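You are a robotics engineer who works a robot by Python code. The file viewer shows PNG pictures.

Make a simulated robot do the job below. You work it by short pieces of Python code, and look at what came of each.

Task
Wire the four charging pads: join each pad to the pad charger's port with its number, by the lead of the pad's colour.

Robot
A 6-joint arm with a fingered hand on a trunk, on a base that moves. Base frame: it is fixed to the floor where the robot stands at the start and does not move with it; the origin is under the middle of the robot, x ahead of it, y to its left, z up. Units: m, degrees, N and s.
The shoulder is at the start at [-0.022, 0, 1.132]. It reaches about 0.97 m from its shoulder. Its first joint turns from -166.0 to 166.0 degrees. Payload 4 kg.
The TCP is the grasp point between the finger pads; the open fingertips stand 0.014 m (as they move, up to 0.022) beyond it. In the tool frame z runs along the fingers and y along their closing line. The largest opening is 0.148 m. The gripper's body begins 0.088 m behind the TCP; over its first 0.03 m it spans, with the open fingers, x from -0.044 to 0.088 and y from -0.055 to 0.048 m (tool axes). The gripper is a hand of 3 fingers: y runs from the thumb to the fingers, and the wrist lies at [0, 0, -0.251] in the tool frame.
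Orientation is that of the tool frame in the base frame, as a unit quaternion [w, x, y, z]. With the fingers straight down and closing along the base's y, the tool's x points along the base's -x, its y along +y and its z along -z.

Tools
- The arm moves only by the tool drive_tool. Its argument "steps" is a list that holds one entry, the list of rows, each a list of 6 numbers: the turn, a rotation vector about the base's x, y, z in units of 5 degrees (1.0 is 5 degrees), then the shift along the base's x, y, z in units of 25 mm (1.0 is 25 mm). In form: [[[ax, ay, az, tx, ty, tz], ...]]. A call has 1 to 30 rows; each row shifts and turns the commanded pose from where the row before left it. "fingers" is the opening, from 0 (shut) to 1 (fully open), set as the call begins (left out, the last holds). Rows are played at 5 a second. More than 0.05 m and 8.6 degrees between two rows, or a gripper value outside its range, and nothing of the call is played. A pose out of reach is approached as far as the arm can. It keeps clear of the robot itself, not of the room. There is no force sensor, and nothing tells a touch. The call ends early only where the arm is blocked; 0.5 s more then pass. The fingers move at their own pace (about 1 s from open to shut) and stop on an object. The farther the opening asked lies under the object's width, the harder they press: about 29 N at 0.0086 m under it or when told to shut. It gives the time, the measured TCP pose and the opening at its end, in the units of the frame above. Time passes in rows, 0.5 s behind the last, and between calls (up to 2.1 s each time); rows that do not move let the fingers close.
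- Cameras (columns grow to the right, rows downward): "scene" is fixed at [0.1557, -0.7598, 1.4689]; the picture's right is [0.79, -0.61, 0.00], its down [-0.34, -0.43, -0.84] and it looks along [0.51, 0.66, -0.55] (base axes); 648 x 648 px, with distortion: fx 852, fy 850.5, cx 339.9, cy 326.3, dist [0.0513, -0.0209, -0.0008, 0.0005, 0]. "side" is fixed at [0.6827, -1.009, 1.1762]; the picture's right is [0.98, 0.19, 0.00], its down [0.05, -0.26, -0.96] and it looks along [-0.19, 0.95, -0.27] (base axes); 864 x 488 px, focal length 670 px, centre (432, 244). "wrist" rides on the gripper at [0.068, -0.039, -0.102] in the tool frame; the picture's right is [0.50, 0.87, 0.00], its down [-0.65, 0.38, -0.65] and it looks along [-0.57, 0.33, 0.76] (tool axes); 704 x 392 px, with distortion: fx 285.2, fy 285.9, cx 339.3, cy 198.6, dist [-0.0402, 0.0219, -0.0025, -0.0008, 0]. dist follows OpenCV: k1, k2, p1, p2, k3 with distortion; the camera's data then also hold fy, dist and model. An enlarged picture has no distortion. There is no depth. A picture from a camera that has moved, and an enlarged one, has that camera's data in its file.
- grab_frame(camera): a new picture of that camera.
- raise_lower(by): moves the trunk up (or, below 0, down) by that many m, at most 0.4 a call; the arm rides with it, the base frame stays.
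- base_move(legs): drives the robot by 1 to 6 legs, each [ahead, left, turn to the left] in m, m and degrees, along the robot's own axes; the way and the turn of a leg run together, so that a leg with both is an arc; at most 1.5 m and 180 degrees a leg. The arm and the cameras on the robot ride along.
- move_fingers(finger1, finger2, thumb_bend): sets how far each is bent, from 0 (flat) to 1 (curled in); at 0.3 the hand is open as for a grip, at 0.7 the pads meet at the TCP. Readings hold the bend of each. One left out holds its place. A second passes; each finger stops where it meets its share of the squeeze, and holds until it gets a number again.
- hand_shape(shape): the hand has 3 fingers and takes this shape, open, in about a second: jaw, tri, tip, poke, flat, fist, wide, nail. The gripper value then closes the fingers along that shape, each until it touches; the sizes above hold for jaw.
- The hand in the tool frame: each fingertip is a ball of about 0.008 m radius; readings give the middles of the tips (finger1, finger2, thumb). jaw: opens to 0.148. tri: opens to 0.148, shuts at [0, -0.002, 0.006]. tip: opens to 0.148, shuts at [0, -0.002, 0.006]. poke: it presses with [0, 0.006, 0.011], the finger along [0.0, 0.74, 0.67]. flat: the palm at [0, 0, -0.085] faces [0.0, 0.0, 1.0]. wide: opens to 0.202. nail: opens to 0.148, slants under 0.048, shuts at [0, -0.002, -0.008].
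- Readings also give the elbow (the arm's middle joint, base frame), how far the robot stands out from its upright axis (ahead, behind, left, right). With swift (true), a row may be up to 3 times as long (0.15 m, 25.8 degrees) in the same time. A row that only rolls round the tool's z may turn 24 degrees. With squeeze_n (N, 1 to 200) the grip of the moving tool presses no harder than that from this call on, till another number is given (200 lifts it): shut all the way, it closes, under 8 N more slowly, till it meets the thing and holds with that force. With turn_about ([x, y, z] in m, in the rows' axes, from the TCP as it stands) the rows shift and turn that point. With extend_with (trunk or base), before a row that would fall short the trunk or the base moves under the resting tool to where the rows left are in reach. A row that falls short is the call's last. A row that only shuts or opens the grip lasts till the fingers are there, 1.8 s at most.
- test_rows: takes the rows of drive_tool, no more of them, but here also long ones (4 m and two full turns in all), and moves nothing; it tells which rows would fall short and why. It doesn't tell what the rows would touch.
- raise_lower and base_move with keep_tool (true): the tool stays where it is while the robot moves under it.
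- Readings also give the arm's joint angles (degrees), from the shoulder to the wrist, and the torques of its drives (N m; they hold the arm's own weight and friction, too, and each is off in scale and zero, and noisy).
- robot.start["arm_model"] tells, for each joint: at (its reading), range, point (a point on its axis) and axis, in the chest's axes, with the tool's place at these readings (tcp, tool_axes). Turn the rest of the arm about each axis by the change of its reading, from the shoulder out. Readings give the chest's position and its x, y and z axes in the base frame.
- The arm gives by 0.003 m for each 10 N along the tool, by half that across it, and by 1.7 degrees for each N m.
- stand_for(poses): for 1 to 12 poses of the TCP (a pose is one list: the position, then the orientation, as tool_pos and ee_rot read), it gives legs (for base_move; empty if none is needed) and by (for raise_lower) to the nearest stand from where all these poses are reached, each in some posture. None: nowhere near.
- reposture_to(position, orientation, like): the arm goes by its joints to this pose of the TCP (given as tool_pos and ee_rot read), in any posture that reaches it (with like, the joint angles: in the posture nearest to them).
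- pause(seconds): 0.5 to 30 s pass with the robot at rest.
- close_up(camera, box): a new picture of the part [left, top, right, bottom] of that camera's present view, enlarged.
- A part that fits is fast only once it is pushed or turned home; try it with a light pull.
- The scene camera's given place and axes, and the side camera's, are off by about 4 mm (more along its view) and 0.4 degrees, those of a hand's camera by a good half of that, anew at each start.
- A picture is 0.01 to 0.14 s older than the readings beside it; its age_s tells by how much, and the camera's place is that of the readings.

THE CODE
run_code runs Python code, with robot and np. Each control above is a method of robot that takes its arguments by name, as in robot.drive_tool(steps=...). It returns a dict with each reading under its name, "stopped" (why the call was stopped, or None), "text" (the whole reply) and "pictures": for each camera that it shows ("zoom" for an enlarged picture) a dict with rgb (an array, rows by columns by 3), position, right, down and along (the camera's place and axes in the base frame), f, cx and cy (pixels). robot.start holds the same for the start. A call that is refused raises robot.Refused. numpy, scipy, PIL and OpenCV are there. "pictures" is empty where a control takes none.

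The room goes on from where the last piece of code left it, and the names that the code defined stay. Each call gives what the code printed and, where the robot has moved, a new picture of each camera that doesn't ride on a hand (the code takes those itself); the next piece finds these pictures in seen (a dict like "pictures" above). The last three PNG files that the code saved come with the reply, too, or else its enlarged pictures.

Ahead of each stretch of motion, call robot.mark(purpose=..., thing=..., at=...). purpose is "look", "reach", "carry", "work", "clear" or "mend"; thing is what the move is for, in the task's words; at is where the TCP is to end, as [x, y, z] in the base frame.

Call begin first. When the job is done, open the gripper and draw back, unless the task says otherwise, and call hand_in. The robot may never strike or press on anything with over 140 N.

Request:
begin()

```text
The code runs in /workdir/runs/start0.
t: 0.0
tool_pos: [0.2093, -0.3634, 1.0528]
ee_rot: [0.0, -0.001, 1.0, -0.001]
width: 0.148
shape: jaw
bend: [0.3, 0.3, 0.3]
fingertips: [[0.0716, 0.0415, 0.0056], [-0.0711, 0.0404, 0.0058], [-0.0001, -0.0821, 0.0062]]
joint angles: [60.2, 11.3, 0.0, 112.6, 7.9, 52.8, -154.8]
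joint torques: [1.06, -12.77, -0.38, -5.73, 0.18, -0.14, -0.07]
elbow: [0.0776, -0.0958, 1.484]
trunk travel left (down, up): [-0.281, 0.036]
robot x, y, heading: [0.0032, -0.0012, -0.2]
stands out: [0.292, 0.273, 0.363, 0.454]
chest position: [-0.0524, 0.0001, 1.1364]
chest axes: [[0.9921, 0.0, -0.1251], [0.0, 1.0, 0.0], [0.1251, 0.0, 0.9921]]
at 0 s; pictures: scene, side
```

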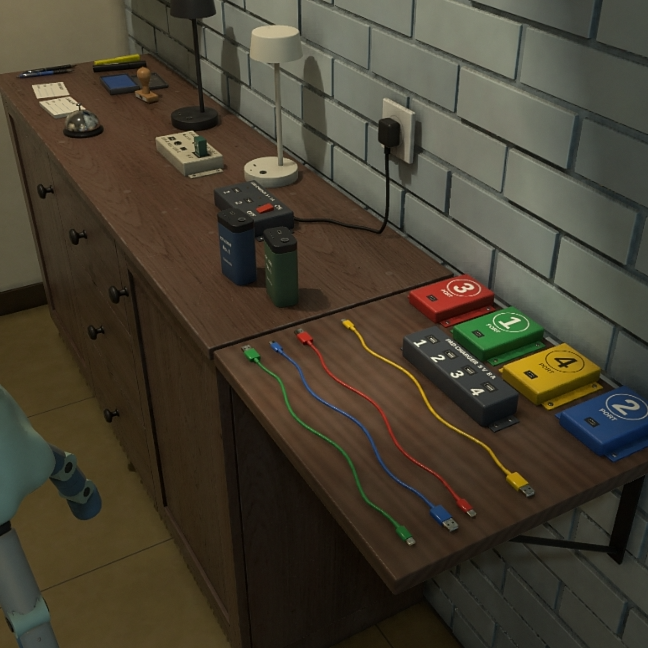

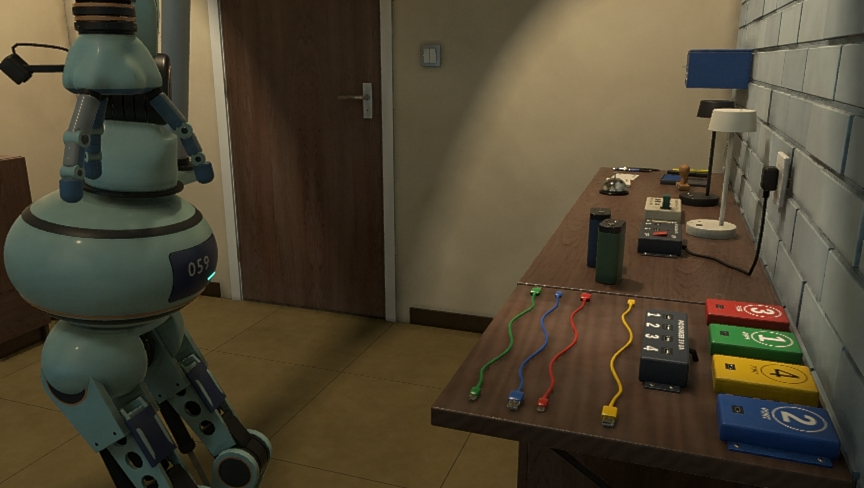

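```python
import numpy as np, cv2, os, json
from PIL import Image
print(robot.start.keys())
for k,v in robot.start.items():
    if k!='pictures' and k!='text': print(k,v)
for c,p in robot.start['pictures'].items():
    print(c,{k:v for k,v in p.items() if k!='rgb'})
def sv(p,name):
    Image.fromarray(p['rgb']).save(name)
Z={}
for n,cam,box in [('a','scene',[390,260,648,500]),('b','scene',[225,300,385,400]),('c','scene',[380,450,560,570])]:
    r=robot.close_up(camera=cam,box=box)
    Z[n]=r['pictures']['zoom']; print({k:v for k,v in Z[n].items() if k!='rgb'},Z[n]['rgb'].shape)
    sv(Z[n],f'z{n}.png')
```

```text
dict_keys(['stopped', 'text', 't', 'tool_pos', 'ee_rot', 'width', 'shape', 'bend', 'fingertips', 'joint angles', 'joint torques', 'elbow', 'trunk travel left (down, up)', 'robot x, y, heading', 'stands out', 'chest position', 'chest axes', 'pictures', 'arm_model'])
stopped None
t 0.0
tool_pos [0.2093, -0.3634, 1.0528]
ee_rot [0.0, -0.001, 1.0, -0.001]
width 0.148
shape jaw
bend [0.3, 0.3, 0.3]
fingertips [[0.0716, 0.0415, 0.0056], [-0.0711, 0.0404, 0.0058], [-0.0001, -0.0821, 0.0062]]
joint angles [60.2, 11.3, 0.0, 112.6, 7.9, 52.8, -154.8]
joint torques [1.06, -12.77, -0.38, -5.73, 0.18, -0.14, -0.07]
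elbow [0.0776, -0.0958, 1.484]
trunk travel left (down, up) [-0.281, 0.036]
robot x, y, heading [0.0032, -0.0012, -0.2]
stands out [0.292, 0.273, 0.363, 0.454]
chest position [-0.0524, 0.0001, 1.1364]
chest axes [[0.9921, 0.0, -0.1251], [0.0, 1.0, 0.0], [0.1251, 0.0, 0.9921]]
arm_model {'at': [60.16, 11.31, 0.0, 112.59, 7.89, 52.76, -154.78], 'range': [[-164.0, 164.0], [-84.0, 118.0], [0.0, 0.0], [2.0, 147.0], [-164.0, 164.0], [-115.0, 115.0], [-172.0, 172.0]], 'point': [[0.03, 0.0, -0.1675], [0.03, 0.0, 0.0], [0.041, -0.0191, 0.1101], [0.0851, -0.096, 0.3597], [0.1413, -0.1941, 0.3295], [0.2384, -0.3633, 0.1985], [0.2472, -0.3633, 0.129]], 'axis': [[0.0, 0.0, -1.0], [0.8674, 0.4975, 0.0], [0.0, 0.0, 0.0], [0.8674, 0.4975, 0.0], [0.4129, -0.72, -0.5578], [0.8973, 0.4264, 0.1139], [0.1259, 0.0001, -0.992]], 'slides': [False, False, False, False, False, False, False], 'tcp': [0.2699, -0.3632, -0.0502], 'tool_axes': [[-0.992, -0.0003, -0.1259], [-0.0003, 1.0, 0.0001], [0.1259, 0.0001, -0.992]]}
scene {'position': array([ 0.1557, -0.7598,  1.4689]), 'right': array([ 0.7891, -0.6143,  0.    ]), 'down': array([-0.3363, -0.432 , -0.8368]), 'along': array([ 0.5141,  0.6603, -0.5474]), 'f': 852.0, 'cx': 339.9, 'cy': 326.3, 'fy': 850.5, 'dist': array([ 0.0513, -0.0209, -0.0008,  0.0005,  0.    ]), 'model': 'radial', 'age_s': 0.032}
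wrist {'position': array([ 0.1411, -0.4024,  1.1541]), 'right': array([-0.5009,  0.8656, -0.001 ]), 'down': array([0.6541, 0.3793, 0.6545]), 'along': array([ 0.5668,  0.3272, -0.7561]), 'f': 285.2, 'cx': 339.3, 'cy': 198.6, 'fy': 285.9, 'dist': array([-0.0402,  0.0219, -0.0025, -0.0008,  0.    ]), 'model': 'radial', 'age_s': 0.041}
side {'position': array([ 0.6827, -1.009 ,  1.1762]), 'right': array([0.9811, 0.1934, 0.    ]), 'down': array([ 0.0515, -0.2614, -0.9639]), 'along': array([-0.1864,  0.9457, -0.2664]), 'f': 670.4, 'cx': 432.0, 'cy': 244.0, 'age_s': 0.02}
{'position': array([ 0.1557, -0.7598,  1.4689]), 'right': array([ 0.7891, -0.6143,  0.    ]), 'down': array([-0.3363, -0.432 , -0.8368]), 'along': array([ 0.5141,  0.6603, -0.5474]), 'f': 2156.4, 'cx': -126.6, 'cy': 188.0, 'age_s': 0.032} (648, 648, 3)
{'position': array([ 0.1557, -0.7598,  1.4689]), 'right': array([ 0.7891, -0.6143,  0.    ]), 'down': array([-0.3363, -0.432 , -0.8368]), 'along': array([ 0.5141,  0.6603, -0.5474]), 'f': 3452.7, 'cx': 465.3, 'cy': 227.7, 'age_s': 0.032} (648, 648, 3)
{'position': array([ 0.1557, -0.7598,  1.4689]), 'right': array([ 0.7891, -0.6143,  0.    ]), 'down': array([-0.3363, -0.432 , -0.8368]), 'along': array([ 0.5141,  0.6603, -0.5474]), 'f': 3082.2, 'cx': -144.6, 'cy': -339.3, 'age_s': 0.032} (648, 648, 3)
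at 0 s; pictures: za.png, zb.png, zc.png
```

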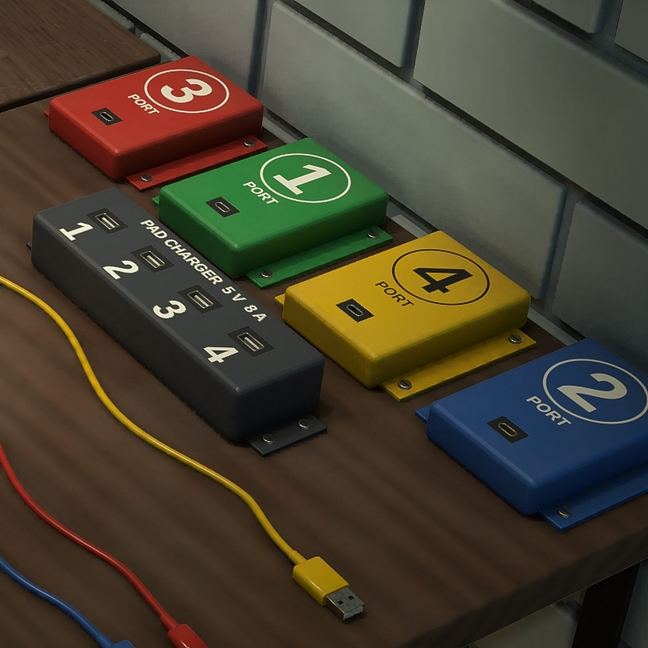

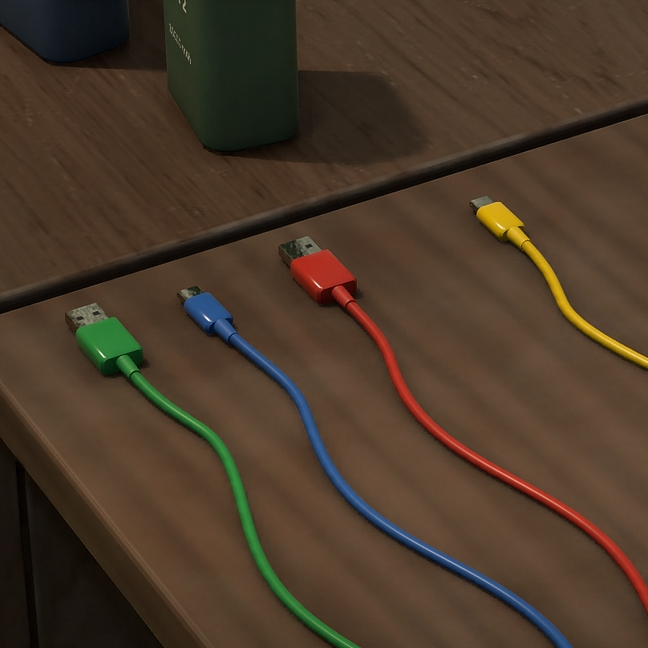

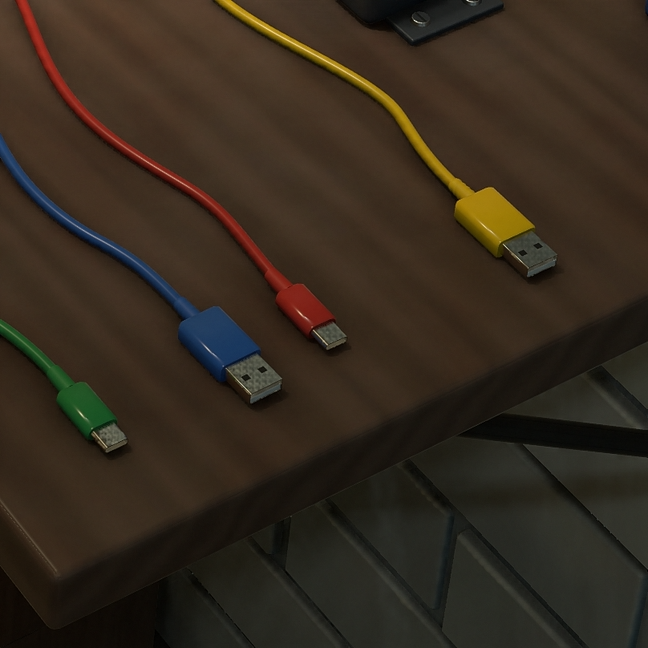

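```python
def zoom(cam,box,name=None):
    r=robot.close_up(camera=cam,box=box)
    p=r['pictures']['zoom']
    if name: Z[name]=p; sv(p,f'z{name}.png')
    return p
zoom('scene',[405,320,513,428],'ch')
zoom('side',[600,295,744,400],'sch')
zoom('side',[690,290,850,470],'spad')
```

```text
at 0 s; pictures: zch.png, zsch.png, zspad.png
```

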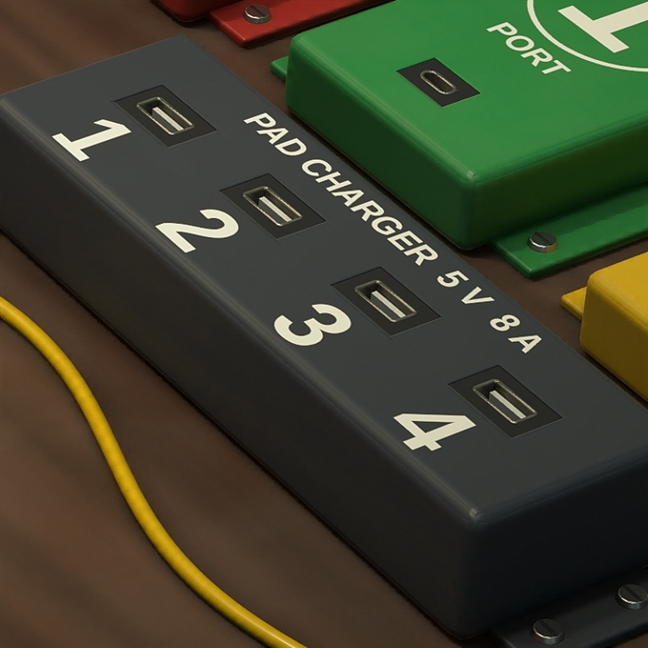

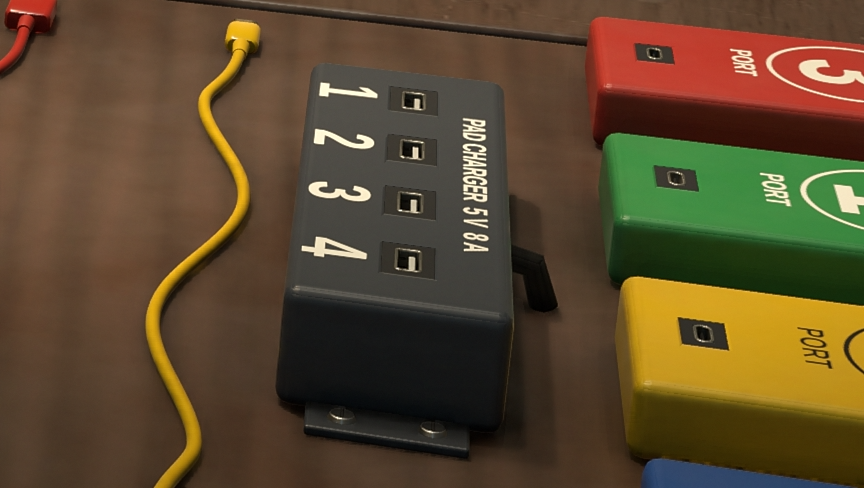

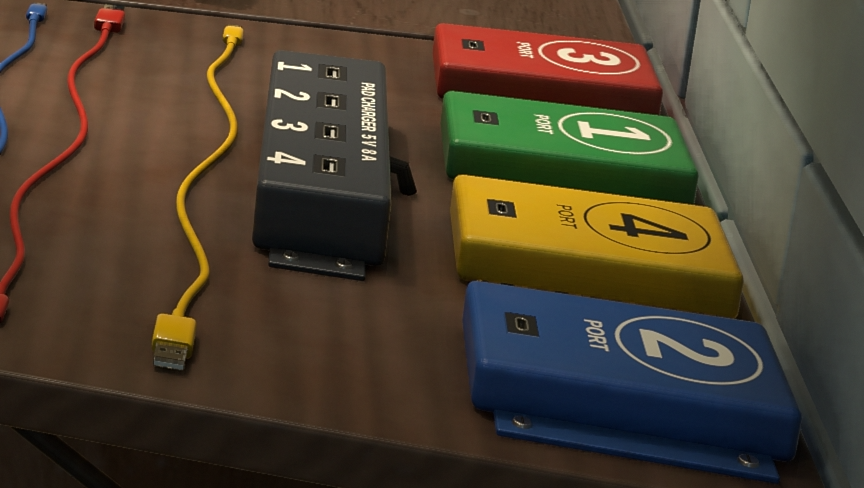

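```python
zoom('side',[490,365,634,446],'s1')
zoom('side',[515,270,659,351],'s2')
zoom('scene',[430,450,538,558],'c1')
```

```text
at 0 s; pictures: zs1.png, zs2.png, zc1.png
```

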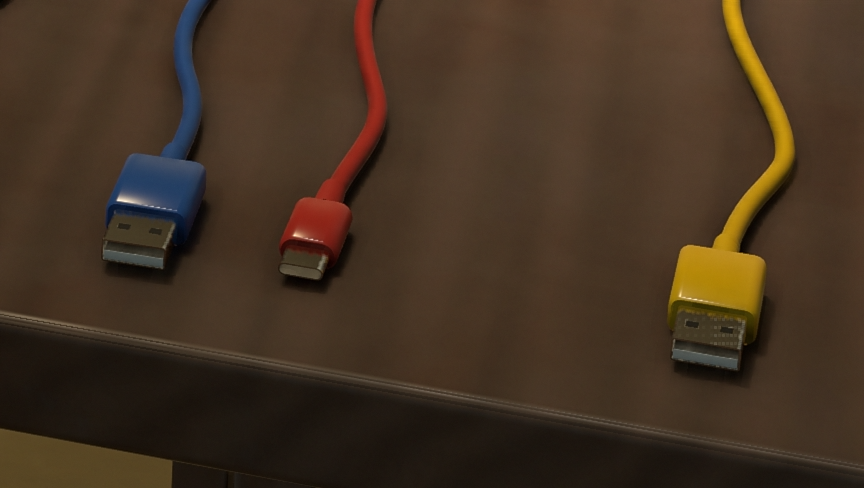

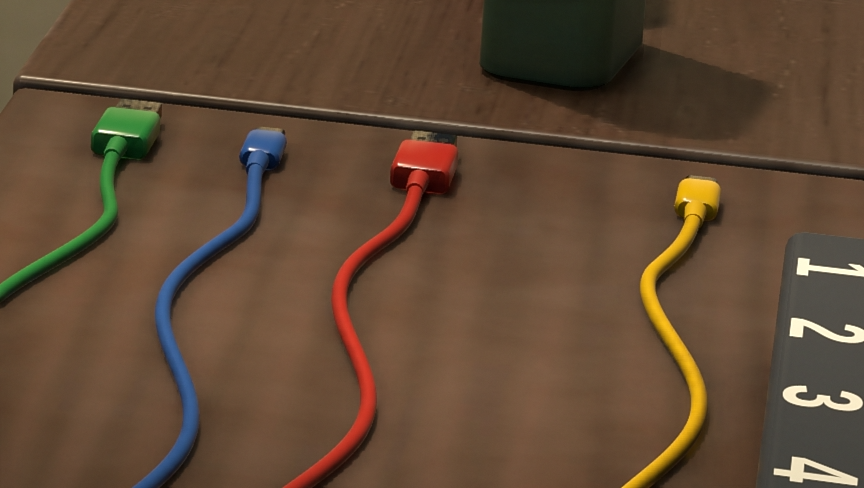

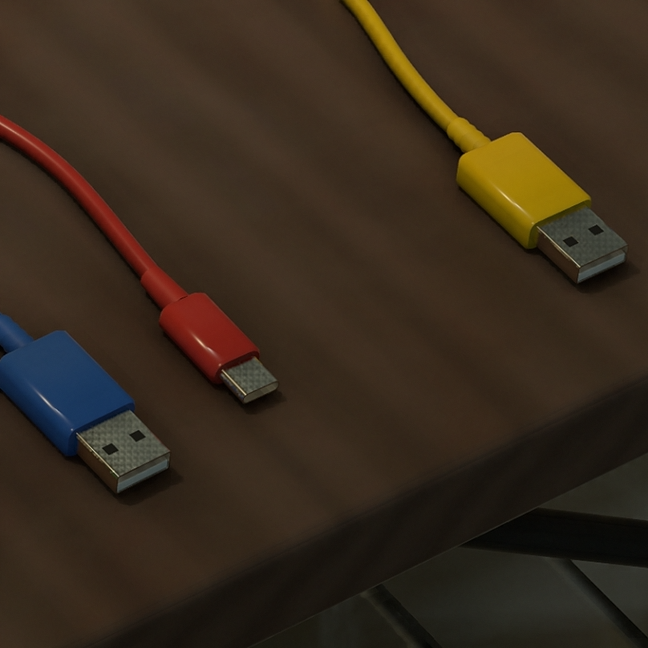

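```python
def ray(p,u,v):
    f=p['f']; fy=p.get('fy',f)
    if 'dist' in p and p['dist'] is not None:
        K=np.array([[f,0,p['cx']],[0,fy,p['cy']],[0,0,1.]])
        xy=cv2.undistortPoints(np.array([[[u,v]]],float),K,np.array(p['dist'],float))[0,0]
    else: xy=np.array([(u-p['cx'])/f,(v-p['cy'])/fy])
    d=xy[0]*np.array(p['right'])+xy[1]*np.array(p['down'])+np.array(p['along'])
    return np.array(p['position'],float),d/np.linalg.norm(d)
def proj(p,X):
    X=np.atleast_2d(X)-np.array(p['position'])
    x=X@np.array(p['right']);y=X@np.array(p['down']);z=X@np.array(p['along'])
    x=x/z;y=y/z
    if 'dist' in p and p['dist'] is not None:
        k1,k2,p1,p2,k3=p['dist']; r2=x*x+y*y; s=1+k1*r2+k2*r2**2+k3*r2**3
        x,y=x*s+2*p1*x*y+p2*(r2+2*x*x), y*s+p1*(r2+2*y*y)+2*p2*x*y
    return np.stack([p['f']*x+p['cx'],p.get('fy',p['f'])*y+p['cy']],-1)
def tri(*obs):
    A=np.zeros((3,3));b=np.zeros(3);R=[]
    for p,u,v in obs:
        o,d=ray(p,u,v);M=np.eye(3)-np.outer(d,d);A+=M;b+=M@o;R.append((o,M))
    X=np.linalg.solve(A,b)
    return X,[float(np.linalg.norm(M@(X-o))) for o,M in R]
def onz(p,u,v,z):
    o,d=ray(p,u,v); return o+d*(z-o[2])/d[2]
np.set_printoptions(precision=4,suppress=True,linewidth=150)
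pts={'A1':((Z['ch'],165,116),(Z['sch'],413,101)),
'A2':((Z['ch'],272,205),(Z['sch'],411.5,150)),
'A3':((Z['ch'],386,300),(Z['sch'],409.5,203)),
'A4':((Z['ch'],505,402),(Z['sch'],408,260)),
'Cred':((Z['a'],106.5,116.5),(Z['spad'],473.5,45)),
'Cgreen':((Z['ch'],438,82),(Z['sch'],676,178)),
'Cyel':((Z['a'],353,310),(Z['sch'],703,333)),
'Cblue':((Z['a'],506,429),(Z['spad'],522,324)),
'yelA tipL':((Z['c1'],579,267),(Z['s1'],672,342)),
'yelA tipR':((Z['c1'],627,246),(Z['s1'],742,347)),
'yelA holeL':((Z['c1'],570,241),(Z['s1'],692,324)),
'yelA holeR':((Z['c1'],595,230),(Z['s1'],727,329)),
'bluA holeL':((Z['c1'],110,449),(Z['s1'],124,226)),
'bluA holeR':((Z['c1'],137,436),(Z['s1'],155,231)),
'screw1':((Z['ch'],547,630),(Z['sch'],341,413)),
'screw2':((Z['ch'],632,595),(Z['sch'],433,427)),
'corner':((Z['c'],52,578),(robot.start['pictures']['side'],431,406)),
}
for k,o in pts.items():
    X,e=tri(*o);print(k,X,np.round(e,4))
zoom('scene',[230,310,338,418],'b1')
zoom('scene',[290,290,398,398],'b2')
zoom('scene',[520,370,648,498],'b3')
```

```text
A1 [ 0.8359 -0.0883  0.8289] [0.0008 0.0008]
A2 [ 0.8302 -0.1283  0.829 ] [0.0007 0.0007]
A3 [ 0.8243 -0.1689  0.8294] [0.0006 0.0006]
A4 [ 0.8184 -0.2093  0.8296] [0.0009 0.0009]
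Cred [0.9247 0.006  0.8154] [0.0008 0.0008]
Cgreen [ 0.9084 -0.1037  0.8164] [0.0008 0.0008]
Cyel [ 0.8927 -0.2113  0.8164] [0.0009 0.0009]
Cblue [ 0.877  -0.3199  0.817 ] [0.0008 0.0008]
yelA tipL [ 0.7369 -0.3464  0.8019] [0.0005 0.0005]
yelA tipR [ 0.7484 -0.3479  0.8024] [0.0012 0.0012]
yelA holeL [ 0.7404 -0.341   0.8026] [0.0008 0.0008]
yelA holeR [ 0.7463 -0.3418  0.8026] [0.0009 0.0009]
bluA holeL [ 0.6376 -0.3265  0.8031] [0.001 0.001]
bluA holeR [ 0.6434 -0.3272  0.8031] [0.001 0.001]
screw1 [ 0.8002 -0.2423  0.7999] [0.001 0.001]
screw2 [ 0.8225 -0.2451  0.7996] [0.001 0.001]
corner [ 0.549  -0.3429  0.7975] [0.0019 0.0019]
at 0 s; pictures: zb1.png, zb2.png, zb3.png
```

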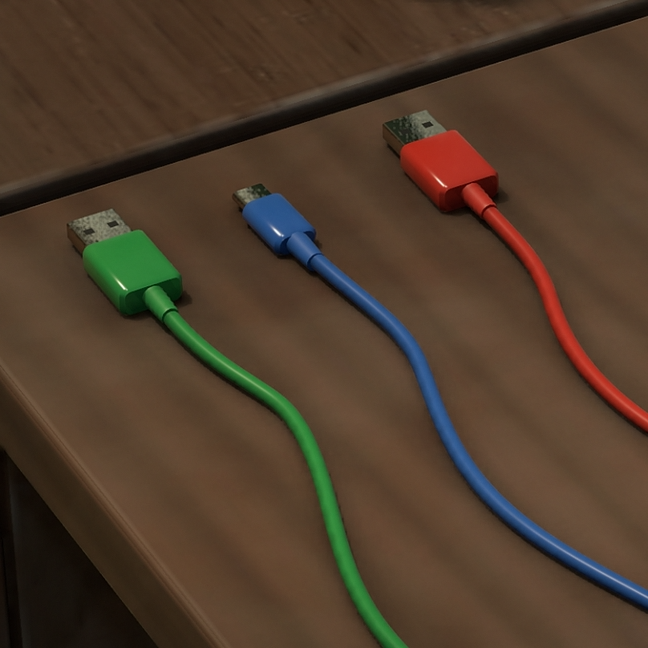

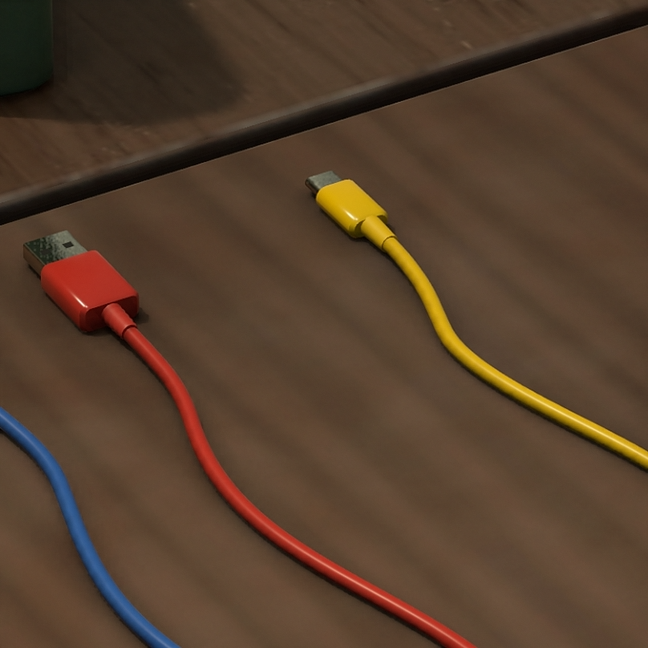

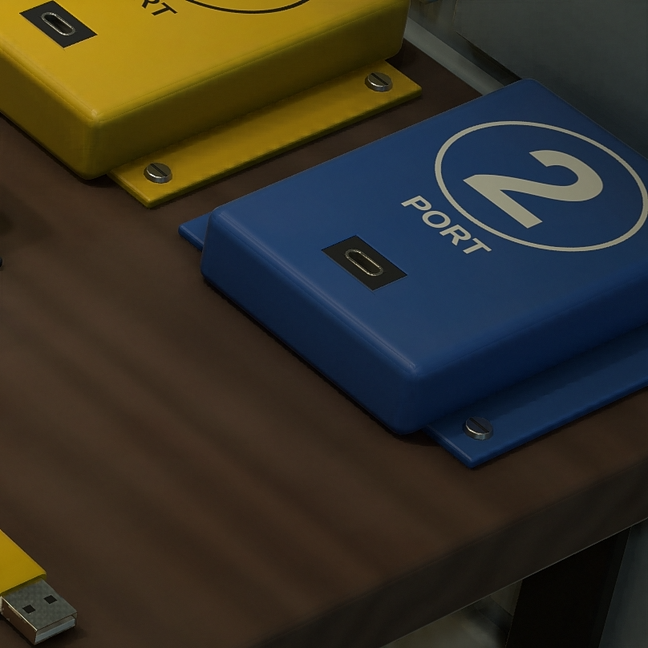

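```python
zoom('side',[0,0,260,220],'h1')
zoom('scene',[0,380,200,648],'h2')
r=robot.grab_frame(camera='wrist'); W0=r['pictures']['wrist']; sv(W0,'w0.png')
```

```text
at 0 s; pictures: zh1.png, zh2.png, w0.png
```

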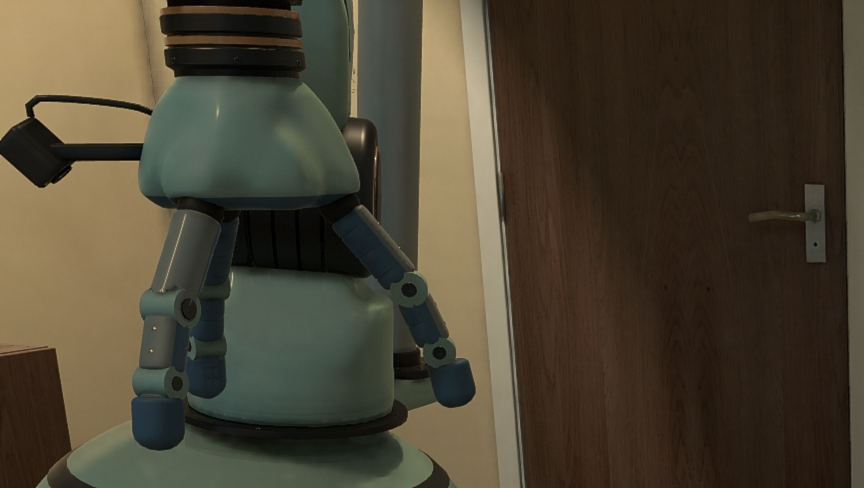

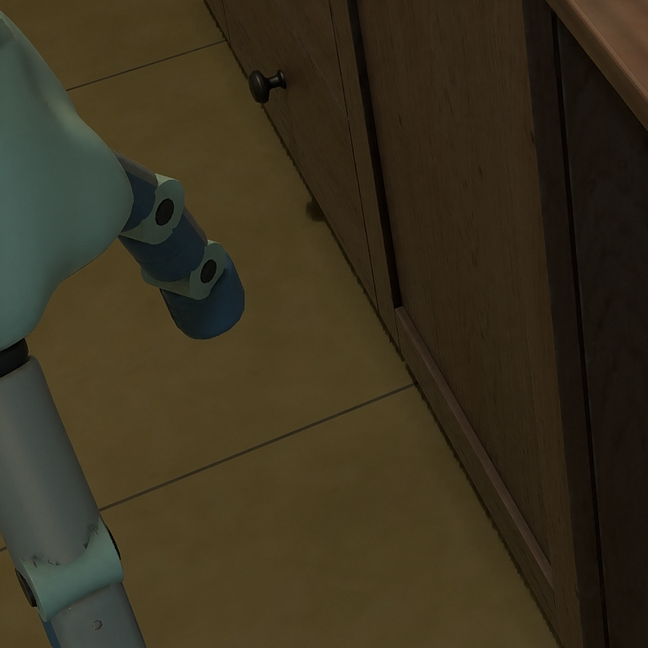

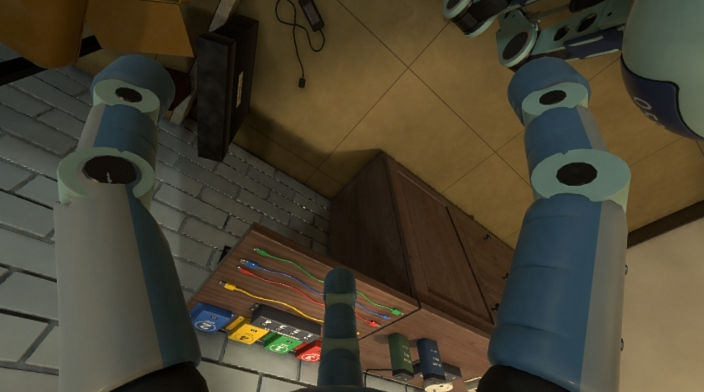

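```python
from scipy.spatial.transform import Rotation as Rot
def q2R(q): return Rot.from_quat([q[1],q[2],q[3],q[0]]).as_matrix()
def R2q(R):
    q=Rot.from_matrix(R).as_quat(); return [float(q[3]),float(q[0]),float(q[1]),float(q[2])]
P0=np.array(robot.start['tool_pos']);R0=q2R(robot.start['ee_rot'])
def onplane(p,u,v,pt,n):
    o,d=ray(p,u,v); return o+d*((pt-o)@n)/(d@n)
rad=R0@np.array([-0.866,0.5,0]); nrm=np.cross(rad,R0[:,2]); 
if nrm@(np.array(Z['h1']['position'])-P0)<0: nrm=-nrm
for nm,(u,v),off in [('pip',(408,290),0.009),('dip',(440,353),0.008),('base',(338,205),0.0),('tipend',(459,406),0),('tipc',(455,386),0)]:
    X=onplane(Z['h1'],u,v,P0+nrm*off,nrm); print(nm,(X-P0)@rad,(X-P0)@R0[:,2])
for t in robot.start['fingertips']:
    print(proj(Z['h1'],P0+R0@np.array(t)), proj(W0,P0+R0@np.array(t)))
zoom('side',[30,125,174,206],'h3')
zoom('wrist',[40,40,240,200],'h4')
zoom('wrist',[470,40,670,200],'h5')
```

```text
pip 0.06934147437784324 -0.04758414659180873
dip 0.08152268259609517 -0.015784009192123454
base 0.04102347512830733 -0.08849149923949293
tipend 0.08832116887996619 0.012853785114511289
tipc 0.08725213384068005 0.0024552318571486134
[[197.5613 383.6935]] [[529.6969  86.2718]]
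[[444.3856 393.2227]] [[338.0824 276.7361]]
[[152.5757 434.82  ]] [[149.0837  86.7177]]
at 0 s; pictures: zh3.png, zh4.png, zh5.png
```

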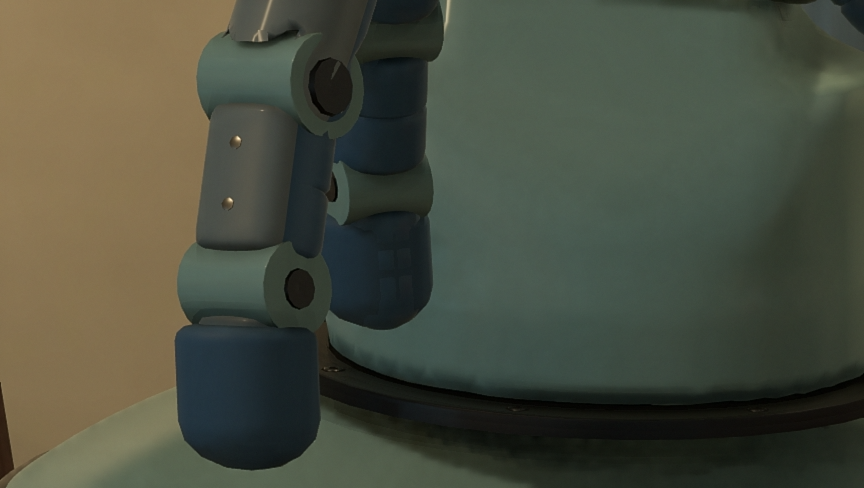

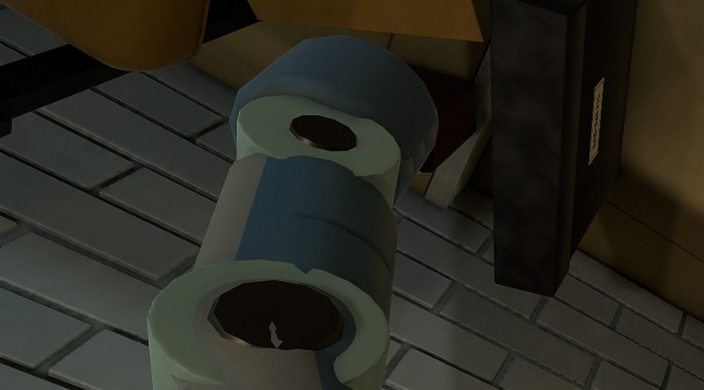

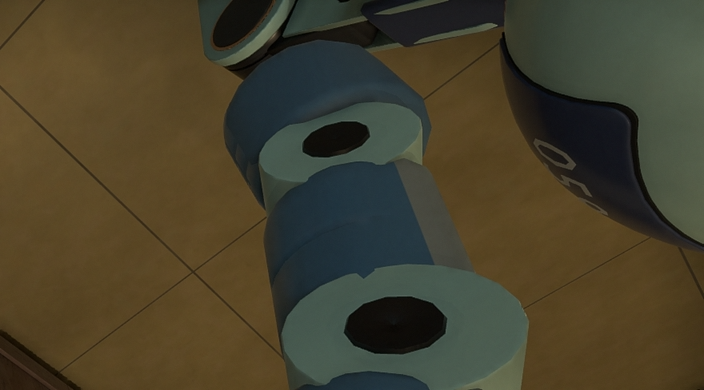

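```python
th=np.radians(-8.25)
EX=np.array([np.cos(th),np.sin(th),0]);EY=np.array([-np.sin(th),np.cos(th),0]);EZ=np.array([0,0,1.])
RT=np.stack([EX,EY,EZ],1)
def T(X): return np.asarray(X)@RT      # base->table
def B(X): return np.asarray(X)@RT.T    # table->base
S0=robot.start['pictures']
for k,o in pts.items():
    X,e=tri(*o);print(k,T(X))
# wall-side features
zoom('scene',[360,85,468,193],'wa')
zoom('side',[720,130,864,211],'wb')
zoom('side',[720,390,864,471],'wc')
```

```text
A1 [0.8399 0.0326 0.8289]
A2 [ 0.8401 -0.0079  0.829 ]
A3 [ 0.84   -0.0489  0.8294]
A4 [ 0.84   -0.0897  0.8296]
Cred [0.9143 0.1386 0.8154]
Cgreen [0.9139 0.0278 0.8164]
Cyel [ 0.9138 -0.081   0.8164]
Cblue [ 0.9138 -0.1908  0.817 ]
yelA tipL [ 0.779  -0.2371  0.8019]
yelA tipR [ 0.7906 -0.2369  0.8024]
yelA holeL [ 0.7817 -0.2313  0.8026]
yelA holeR [ 0.7877 -0.2312  0.8026]
bluA holeL [ 0.6778 -0.2316  0.8031]
bluA holeR [ 0.6837 -0.2315  0.8031]
screw1 [ 0.8267 -0.125   0.7999]
screw2 [ 0.8491 -0.1245  0.7996]
corner [ 0.5925 -0.2606  0.7975]
at 0 s; pictures: zwa.png, zwb.png, zwc.png
```

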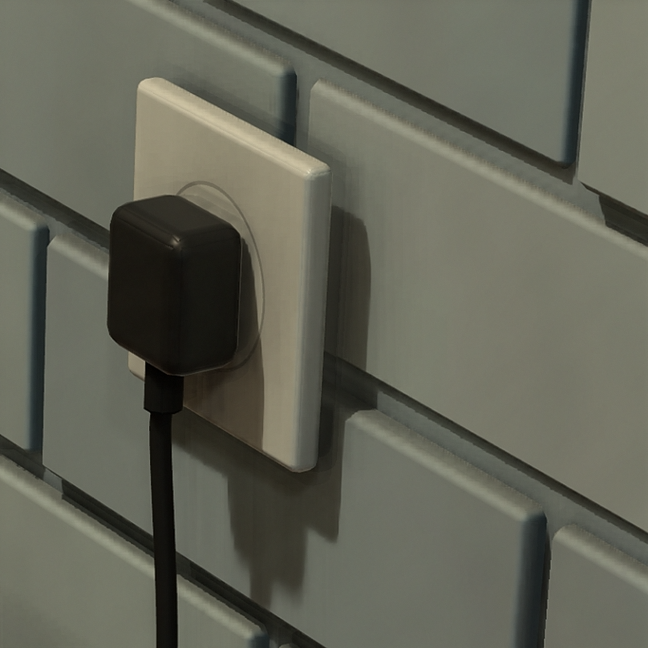

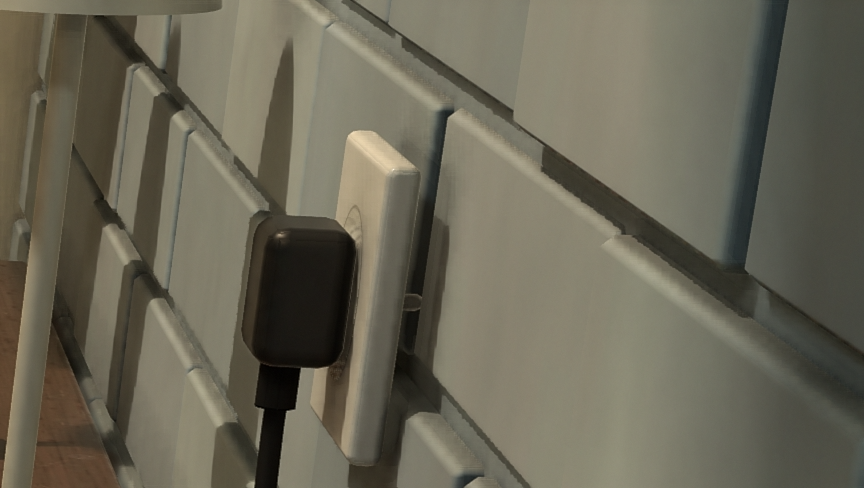

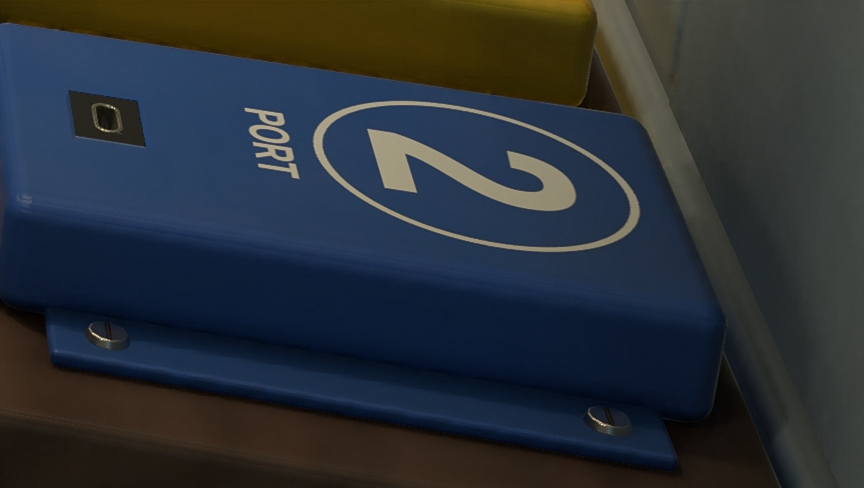

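```python
print('socket corner',T(tri((Z['wa'],329,168),(Z['wb'],419,172))[0]))
print('brick corner',T(tri((Z['wa'],314,86),(Z['wb'],452,114))[0]))
print('brick corner2',T(tri((Z['wa'],565,163),(Z['wb'],728,265))[0]))
print('table back', T(onz(Z['wc'],780,487,0.7965)))
print('table corner under seam', T(onz(Z['b'],0,312,0.7965)),T(onz(Z['b'],647,115,0.7965)))
print('near edge',T(onz(Z['c'],647,290,0.7965)),T(onz(Z['c'],52,578,0.7965)))
print('green bank',T(onz(Z['b'],215,153,0.7965)),T(onz(Z['b'],297,135,0.7965)))
def boxpts(c,R,lo,hi):
    P=np.array([[x,y,z] for x in (lo[0],hi[0]) for y in (lo[1],hi[1]) for z in (lo[2],hi[2])])
    return c+P@R.T
EDG=[(0,1),(0,2),(0,4),(1,3),(1,5),(2,3),(2,6),(3,7),(4,5),(4,6),(5,7),(6,7)]
def drawbox(img,p,c,R,lo,hi,col=(255,0,255),s=1,off=(0,0)):
    uv=(proj(p,boxpts(c,R,lo,hi))-off+0.5)*s-0.5
    for a,b in EDG: cv2.line(img,tuple(np.round(uv[a]*16).astype(int).tolist()),tuple(np.round(uv[b]*16).astype(int).tolist()),col,1,cv2.LINE_AA,4)
# plug frame: x forward, y left, z top ; origin = centre of the body's front face
DIM={'A':dict(w=0.018,t=0.009,L=0.024,mw=0.012,mt=0.0045,ml=0.012,sr=0.010),'C':dict(w=0.012,t=0.0065,L=0.018,mw=0.0083,mt=0.0025,ml=0.007,sr=0.010)}
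def drawplug(img,p,kind,c,R,s=1,off=(0,0)):
    d=DIM[kind]
    drawbox(img,p,c,R,[-d['L'],-d['w']/2,-d['t']/2],[0,d['w']/2,d['t']/2],(255,0,255),s,off)
    drawbox(img,p,c,R,[0,-d['mw']/2,-d['mt']/2],[d['ml'],d['mw']/2,d['mt']/2],(0,255,255),s,off)
def Rz(a): return Rot.from_euler('z',a,degrees=True).as_matrix()
def Ry(a): return Rot.from_euler('y',a,degrees=True).as_matrix()
def Rx(a): return Rot.from_euler('x',a,degrees=True).as_matrix()
def crop(p,X,half=100,s=3,gain=1.0):
    u,v=proj(p,X)[0]; u0=int(u-half);v0=int(v-half)
    M=np.array([[s,0,(-u0+0.5)*s-0.5],[0,s,(-v0+0.5)*s-0.5]],float)
    im=cv2.warpAffine(p['rgb'],M,(int(2*half*s),int(2*half*s)),flags=cv2.INTER_CUBIC)
    if gain!=1: im=(255*(im/255.)**(1/gain)).astype(np.uint8)
    return np.ascontiguousarray(im),(u0,v0)
def show(items,name,half=110,s=2.5,gain=1.4):
    ims=[]
    for p,kind,c,R in items:
        im,off=crop(p,c-R[:,0]*0.005,half,s,gain); drawplug(im,p,kind,c,R,s,np.array(off)); ims.append(im)
    Image.fromarray(np.concatenate(ims,1)).save(name)
Rm=RT@Rz(-90)
cA=B([0.7847,-0.225,0.8003])
show([(Z['c1'],'A',cA,Rm),(Z['s1'],'A',cA,Rm)],'o1.png')
X,e=tri((Z['c1'],261,389),(Z['s1'],300,267)); print('redC tip top',T(X),e)
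cC=X-Rm[:,0]*0.007-EZ*0.00125
show([(Z['c1'],'C',cC,Rm),(Z['s1'],'C',cC,Rm)],'o2.png')
```

```text
socket corner [1.012  0.3475 1.0155]
brick corner [1.0217 0.3702 1.0292]
brick corner2 [1.0942 0.3565 0.9961]
table back [ 1.0112 -0.2401  0.7965]
table corner under seam [0.6069 0.1968 0.7965] [0.869  0.197  0.7965]
near edge [ 0.8079 -0.2587  0.7965] [ 0.5914 -0.2618  0.7965]
green bank [0.7165 0.2529 0.7965] [0.7485 0.2492 0.7965]
redC tip top [ 0.7111 -0.2315  0.8008] [0.0009636934826983094, 0.0009636934826983722]
at 0 s; pictures: o1.png, o2.png
```

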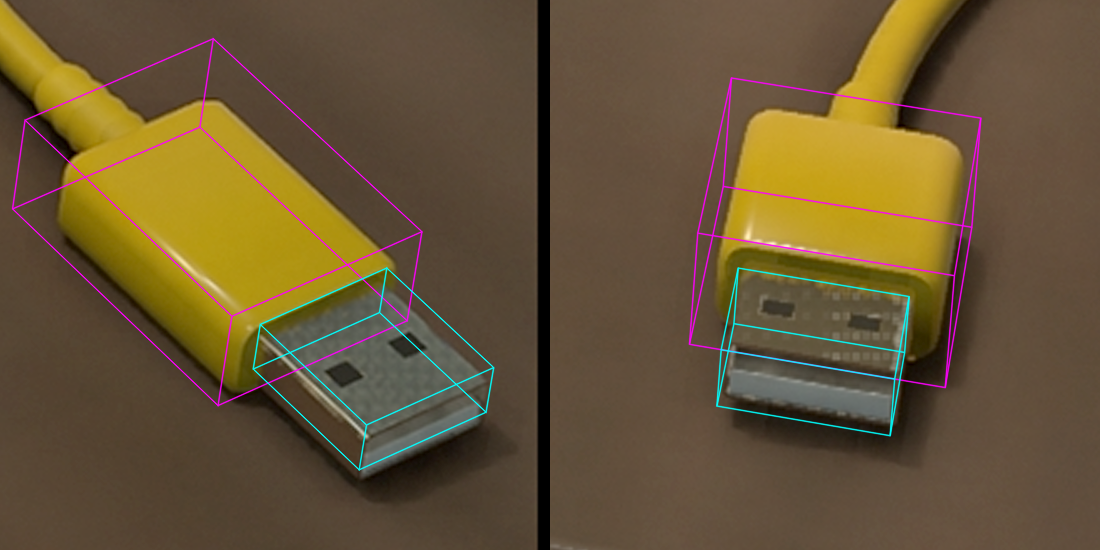

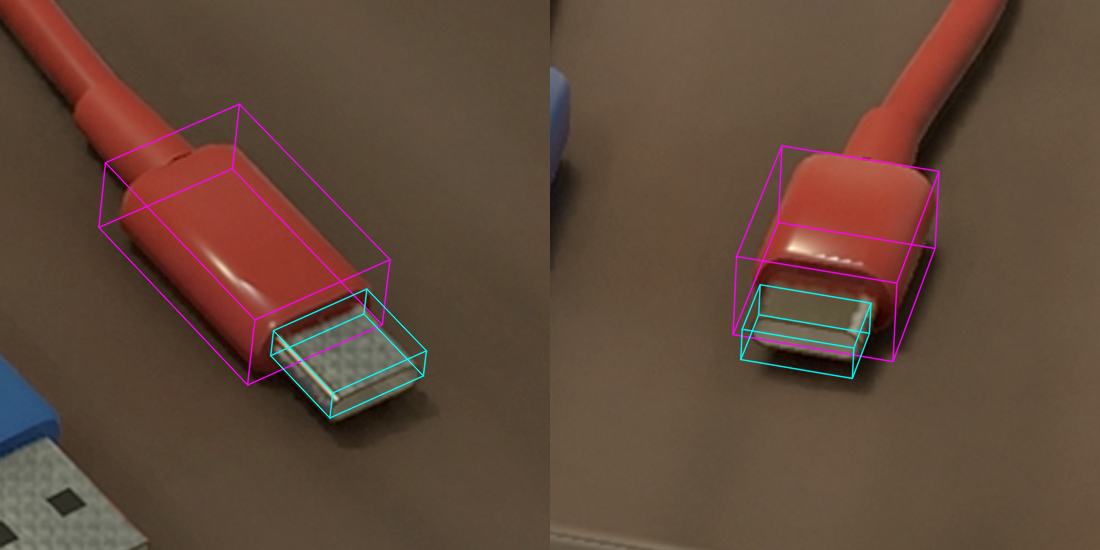

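```python
from scipy.optimize import least_squares
AM=robot.start['arm_model']
AX=np.array(AM['axis']);PT=np.array(AM['point']);AT=np.array(AM['at']);RG=np.array(AM['range'])
IDX=[0,1,3,4,5,6]
def fk(q,chest,all=False):
    cp,cR=chest
    R=np.eye(3);t=np.zeros(3);pts_=[]
    for i in IDX:
        pts_.append(cp+cR@(R@PT[i]+t))
        Ri=Rot.from_rotvec(AX[i]/np.linalg.norm(AX[i])*np.radians(q[i]-AT[i])).as_matrix()
        t=t+R@(PT[i]-Ri@PT[i]);R=R@Ri
    p=cp+cR@(R@np.array(AM['tcp'])+t);Rt=cR@R@np.array(AM['tool_axes']).T
    return (p,Rt,pts_) if all else (p,Rt)
def chest_of(r): return np.array(r['chest position']),np.array(r['chest axes']).T
CH0=chest_of(robot.start)
print(fk(robot.start['joint angles'],CH0,True))
def ik(p,R,q0,chest):
    q=np.array(q0,float)
    def res(x):
        q[IDX]=x;pp,RR=fk(q,chest)
        return np.r_[(pp-p),0.3*Rot.from_matrix(RR@R.T).as_rotvec()]
    s=least_squares(res,q[IDX].copy(),method='lm',x_scale=10.)
    q[IDX]=s.x;return q.copy(),np.linalg.norm(s.fun)
def toolR(Rp,eps):
    f,l,u=Rp.T;c,s=np.cos(np.radians(eps)),np.sin(np.radians(eps))
    return np.stack([-l,-s*f-c*u,c*f-s*u],1)
def plugR(head,pitch=0): return RT@Rz(head)@Ry(pitch)
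def path(p0,R0,p1,R1,n):
    rv=Rot.from_matrix(R1@R0.T).as_rotvec()
    return [(p0+(p1-p0)*k/n,Rot.from_rotvec(rv*k/n).as_matrix()@R0) for k in range(1,n+1)]
def chest_at(x,y,h):
    return np.array([x,y,0])+Rz(h)@CH0[0],Rz(h)@CH0[1]
seq=[('pickYA',[0.785,-0.215,0.805],-90,0,25),('A4',[0.84,-0.09,0.85],0,90,25),('pickYC',[0.785,0.14,0.805],90,0,45),('Cy',[0.914,-0.081,0.83],180,90,45),
('pickRA',[0.71,0.14,0.805],90,0,25),('A3',[0.84,-0.049,0.85],0,90,25),('pickRC',[0.71,-0.215,0.805],-90,0,45),('Cr',[0.914,0.139,0.83],-180,90,45),
('pickBA',[0.68,-0.215,0.805],-90,0,25),('A2',[0.84,-0.008,0.85],0,90,25),('pickBC',[0.68,0.14,0.805],90,0,45),('Cb',[0.914,-0.19,0.83],180,90,45),
('pickGA',[0.63,0.14,0.805],90,0,25),('A1',[0.84,0.033,0.85],0,90,25),('pickGC',[0.65,-0.2,0.805],-90,0,45),('Cg',[0.914,0.028,0.83],-180,90,45)]
for bx,by,bh in [(0.22,-0.05,-8)]:
    ch=chest_at(bx,by,bh);print(bx,by,bh)
    q=np.array(robot.start['joint angles'],float);p,R=fk(q,ch)
    for nm,X,h,pi,e in seq:
        p1=B(X);R1=toolR(plugR(h,pi),e);qs=[]
        for pp,RR in path(p,R,p1,R1,12):
            q,err=ik(pp,RR,q,ch);qs.append(q)
        qs=np.array(qs)
        print(nm,np.round(q[IDX]),round(err,4),'minabs j5',np.round(np.abs(qs[:,5]).min()),'elbow',T(fk(q,ch,True)[2][2]));p,R=p1,R1
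```

```text
(array([ 0.2088, -0.363 ,  1.0529]), array([[-0.9999,  0.0002,  0.0006],
       [ 0.0001,  1.    ,  0.0007],
       [-0.0006,  0.0007, -0.9999]]), [array([-0.0436,  0.0001,  0.9665]), array([-0.0226,  0.0001,  1.1326]), array([ 0.0769, -0.0959,  1.4826]), array([ 0.1288, -0.194 ,  1.4457]), array([ 0.2087, -0.3633,  1.3036]), array([ 0.2087, -0.3632,  1.2335])])
0.22 -0.05 -8
pickYA [ -3.  69.  73. -74.  70. -33.] 0.0 minabs j5 27.0 elbow [0.5742 0.0002 1.1872]
A4 [   6.   81.   12.   -2.  102. -186.] 0.0198 minabs j5 46.0 elbow [ 0.5759 -0.054   1.1065]
pickYC [   2.  124.  -55.   46.  101. -261.] 0.0 minabs j5 100.0 elbow [ 0.4601 -0.0273  0.8587]
Cy [   7.  129.  -69.    6.   68. -366.] 0.0 minabs j5 68.0 elbow [ 0.4345 -0.0489  0.8382]
pickRA [   8.  138.  -67.   67.  101. -262.] 0.0 minabs j5 77.0 elbow [ 0.3819 -0.0466  0.8032]
A3 [   3.   81.   12.   -1.  103. -182.] 0.0176 minabs j5 102.0 elbow [ 0.5773 -0.0335  1.1062]
pickRC [   2.  134.  -74.  -46.  104. -108.] 0.0 minabs j5 104.0 elbow [ 0.405  -0.0272  0.8157]
Cr [-16. 126. -64. -14.  67.  15.] 0.0 minabs j5 67.0 elbow [0.4374 0.0592 0.8491]
pickBA [  -3.  143.  -74.  -67.   99. -102.] 0.0 minabs j5 76.0 elbow [ 0.355  -0.0064  0.7889]
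A2 [  -1.   81.   12.    0.  103. -179.] 0.0172 minabs j5 100.0 elbow [ 0.5776 -0.0129  1.1062]
pickBC [   2.   51.  105.   71.   49. -336.] 0.0 minabs j5 39.0 elbow [ 0.539  -0.0299  1.3001]
Cb [  18.   54.   87.  130.   18. -503.] 0.0 minabs j5 10.0 elbow [ 0.5344 -0.1158  1.2801]
pickGA [   9.   59.  108.   79.   67. -353.] 0.0 minabs j5 14.0 elbow [ 0.556  -0.0692  1.2503]
A1 [  -4.   81.   12.    1.  102. -176.] 0.0185 minabs j5 40.0 elbow [0.5768 0.0077 1.1063]
pickGC [   1.  142.  -87.  -48.  108. -110.] 0.0 minabs j5 108.0 elbow [ 0.3598 -0.0202  0.7909]
Cg [ -5. 129. -69.  -4.  68.   4.] 0.0 minabs j5 68.0 elbow [0.4343 0.0044 0.8372]
at 0 s; pictures: none, as the robot has not moved
```

```python
zoom('side',[0,170,400,488],'body')
sd=S0['side']
for z in (0.07,0.09,0.11,0.13): print(z,onz(sd,237,470,z))
print('belly front',onplane(sd,218,255,np.array([0,0.03,0]),np.array([0.55,-0.83,0])),'back',onplane(sd,5,255,np.array([0,0.0,0]),np.array([0.55,-0.83,0])))
def ikb(p,R,q0,chest):
    q=np.array(q0,float)
    lo=np.array([-164,-84,2,-400,-179,-600.]);hi=np.array([164,118,147,400,179,600.])
    def res(x):
        q[IDX]=x;pp,RR=fk(q,chest)
        return np.r_[(pp-p),0.3*Rot.from_matrix(RR@R.T).as_rotvec()]
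    s=least_squares(res,np.clip(q[IDX],lo+1e-3,hi-1e-3),bounds=(lo,hi),x_scale=10.)
    q[IDX]=s.x;return q.copy(),np.linalg.norm(s.fun)
for tx in (0.30,0.36):
  for ty in (-0.4,-0.3,-0.2,0.1,0.2,0.3):
    b=B([tx,ty,0]);ch=chest_at(b[0],b[1],-8.25)
    out=[]
    for py in (-0.09,0.033):
        q,e=ikb(B([0.85,py,0.87]),toolR(plugR(0,90),25),[0,60,0,50,0,100,-180],ch);out.append((np.round(q[IDX]),round(e,3)))
    print(tx,ty,out)
```

```text
0.07 [-0.1674  0.49    0.07  ]
0.09 [-0.152   0.4629  0.09  ]
0.11 [-0.1366  0.4358  0.11  ]
0.13 [-0.1212  0.4087  0.13  ]
belly front [0.0681 0.0751 0.8284] back [-0.1912 -0.1267  0.8719]
0.3 -0.4 [(array([ -25.,   80.,   12.,    8.,  102., -155.]), np.float64(0.018)), (array([ -32.,   80.,   12.,   10.,   95., -147.]), np.float64(0.064))]
0.3 -0.3 [(array([ -17.,   70.,   34.,    5.,   94., -163.]), np.float64(0.0)), (array([ -26.,   80.,   12.,    8.,  101., -153.]), np.float64(0.026))]
0.3 -0.2 [(array([  -9.,   63.,   48.,    3.,   87., -171.]), np.float64(0.0)), (array([ -19.,   73.,   26.,    6.,   97., -161.]), np.float64(0.0))]
0.3 0.1 [(array([  16.,   68.,   38.,   -5.,   91., -195.]), np.float64(0.0)), (array([   6.,   61.,   51.,   -2.,   85., -185.]), np.float64(0.0))]
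0.3 0.2 [(array([  23.,   80.,   12.,   -7.,  103., -204.]), np.float64(0.012)), (array([  14.,   66.,   42.,   -4.,   90., -193.]), np.float64(0.0))]
0.3 0.3 [(array([  30.,   80.,   12.,   -9.,   98., -211.]), np.float64(0.046)), (array([  21.,   80.,   12.,   -7.,  104., -202.]), np.float64(0.005))]
0.36 -0.4 [(array([ -27.,   65.,   46.,    8.,   86., -155.]), np.float64(0.0)), (array([ -35.,   81.,   12.,   10.,   99., -144.]), np.float64(0.025))]
0.36 -0.3 [(array([ -19.,   56.,   63.,    6.,   78., -163.]), np.float64(0.0)), (array([ -28.,   68.,   40.,    8.,   89., -153.]), np.float64(0.0))]
0.36 -0.2 [(array([ -10.,   52.,   71.,    3.,   74., -171.]), np.float64(0.0)), (array([ -21.,   58.,   60.,    6.,   79., -161.]), np.float64(0.0))]
0.36 0.1 [(array([  17.,   55.,   65.,   -5.,   77., -195.]), np.float64(0.0)), (array([   6.,   51.,   73.,   -2.,   73., -185.]), np.float64(0.0))]
0.36 0.2 [(array([  25.,   62.,   50.,   -8.,   84., -203.]), np.float64(0.0)), (array([  15.,   54.,   67.,   -5.,   76., -193.]), np.float64(0.0))]
0.36 0.3 [(array([  32.,   81.,   12.,  -10.,  101., -213.]), np.float64(0.006)), (array([  23.,   60.,   55.,   -7.,   82., -201.]), np.float64(0.0))]
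at 0 s; pictures: zbody.png
```

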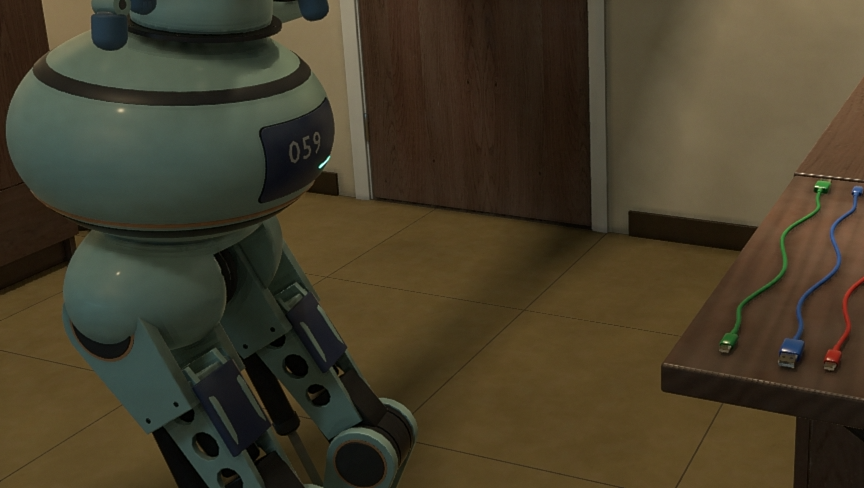

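```python
zoom('wrist',[420,0,704,158],'feet')
zoom('wrist',[170,130,520,392],'wshelf')
for uv in [(450,10),(470,35),(500,15),(383,150),(330,197),(520,250)]:
    print(uv,onz(W0,*uv,0.0),T(onz(W0,*uv,0.0)))
print(T(onz(S0['scene'],128,480,0)),T(onz(S0['scene'],225,640,0)))
```

```text
(450, 10) [ 0.0763 -0.0009  0.    ] [0.0757 0.0101 0.    ]
(470, 35) [0.0958 0.1163 0.    ] [0.0782 0.1288 0.    ]
(500, 15) [-0.001   0.1603  0.    ] [-0.024   0.1585  0.    ]
(383, 150) [0.6448 0.1238 0.    ] [0.6204 0.215  0.    ]
(330, 197) [1.0214 0.0485 0.    ] [1.0038 0.1946 0.    ]
(520, 250) [0.8019 1.3281 0.    ] [0.6031 1.4294 0.    ]
[0.5787 0.8783 0.    ] [0.6041 0.3352 0.    ]
at 0 s; pictures: zfeet.png, zwshelf.png
```

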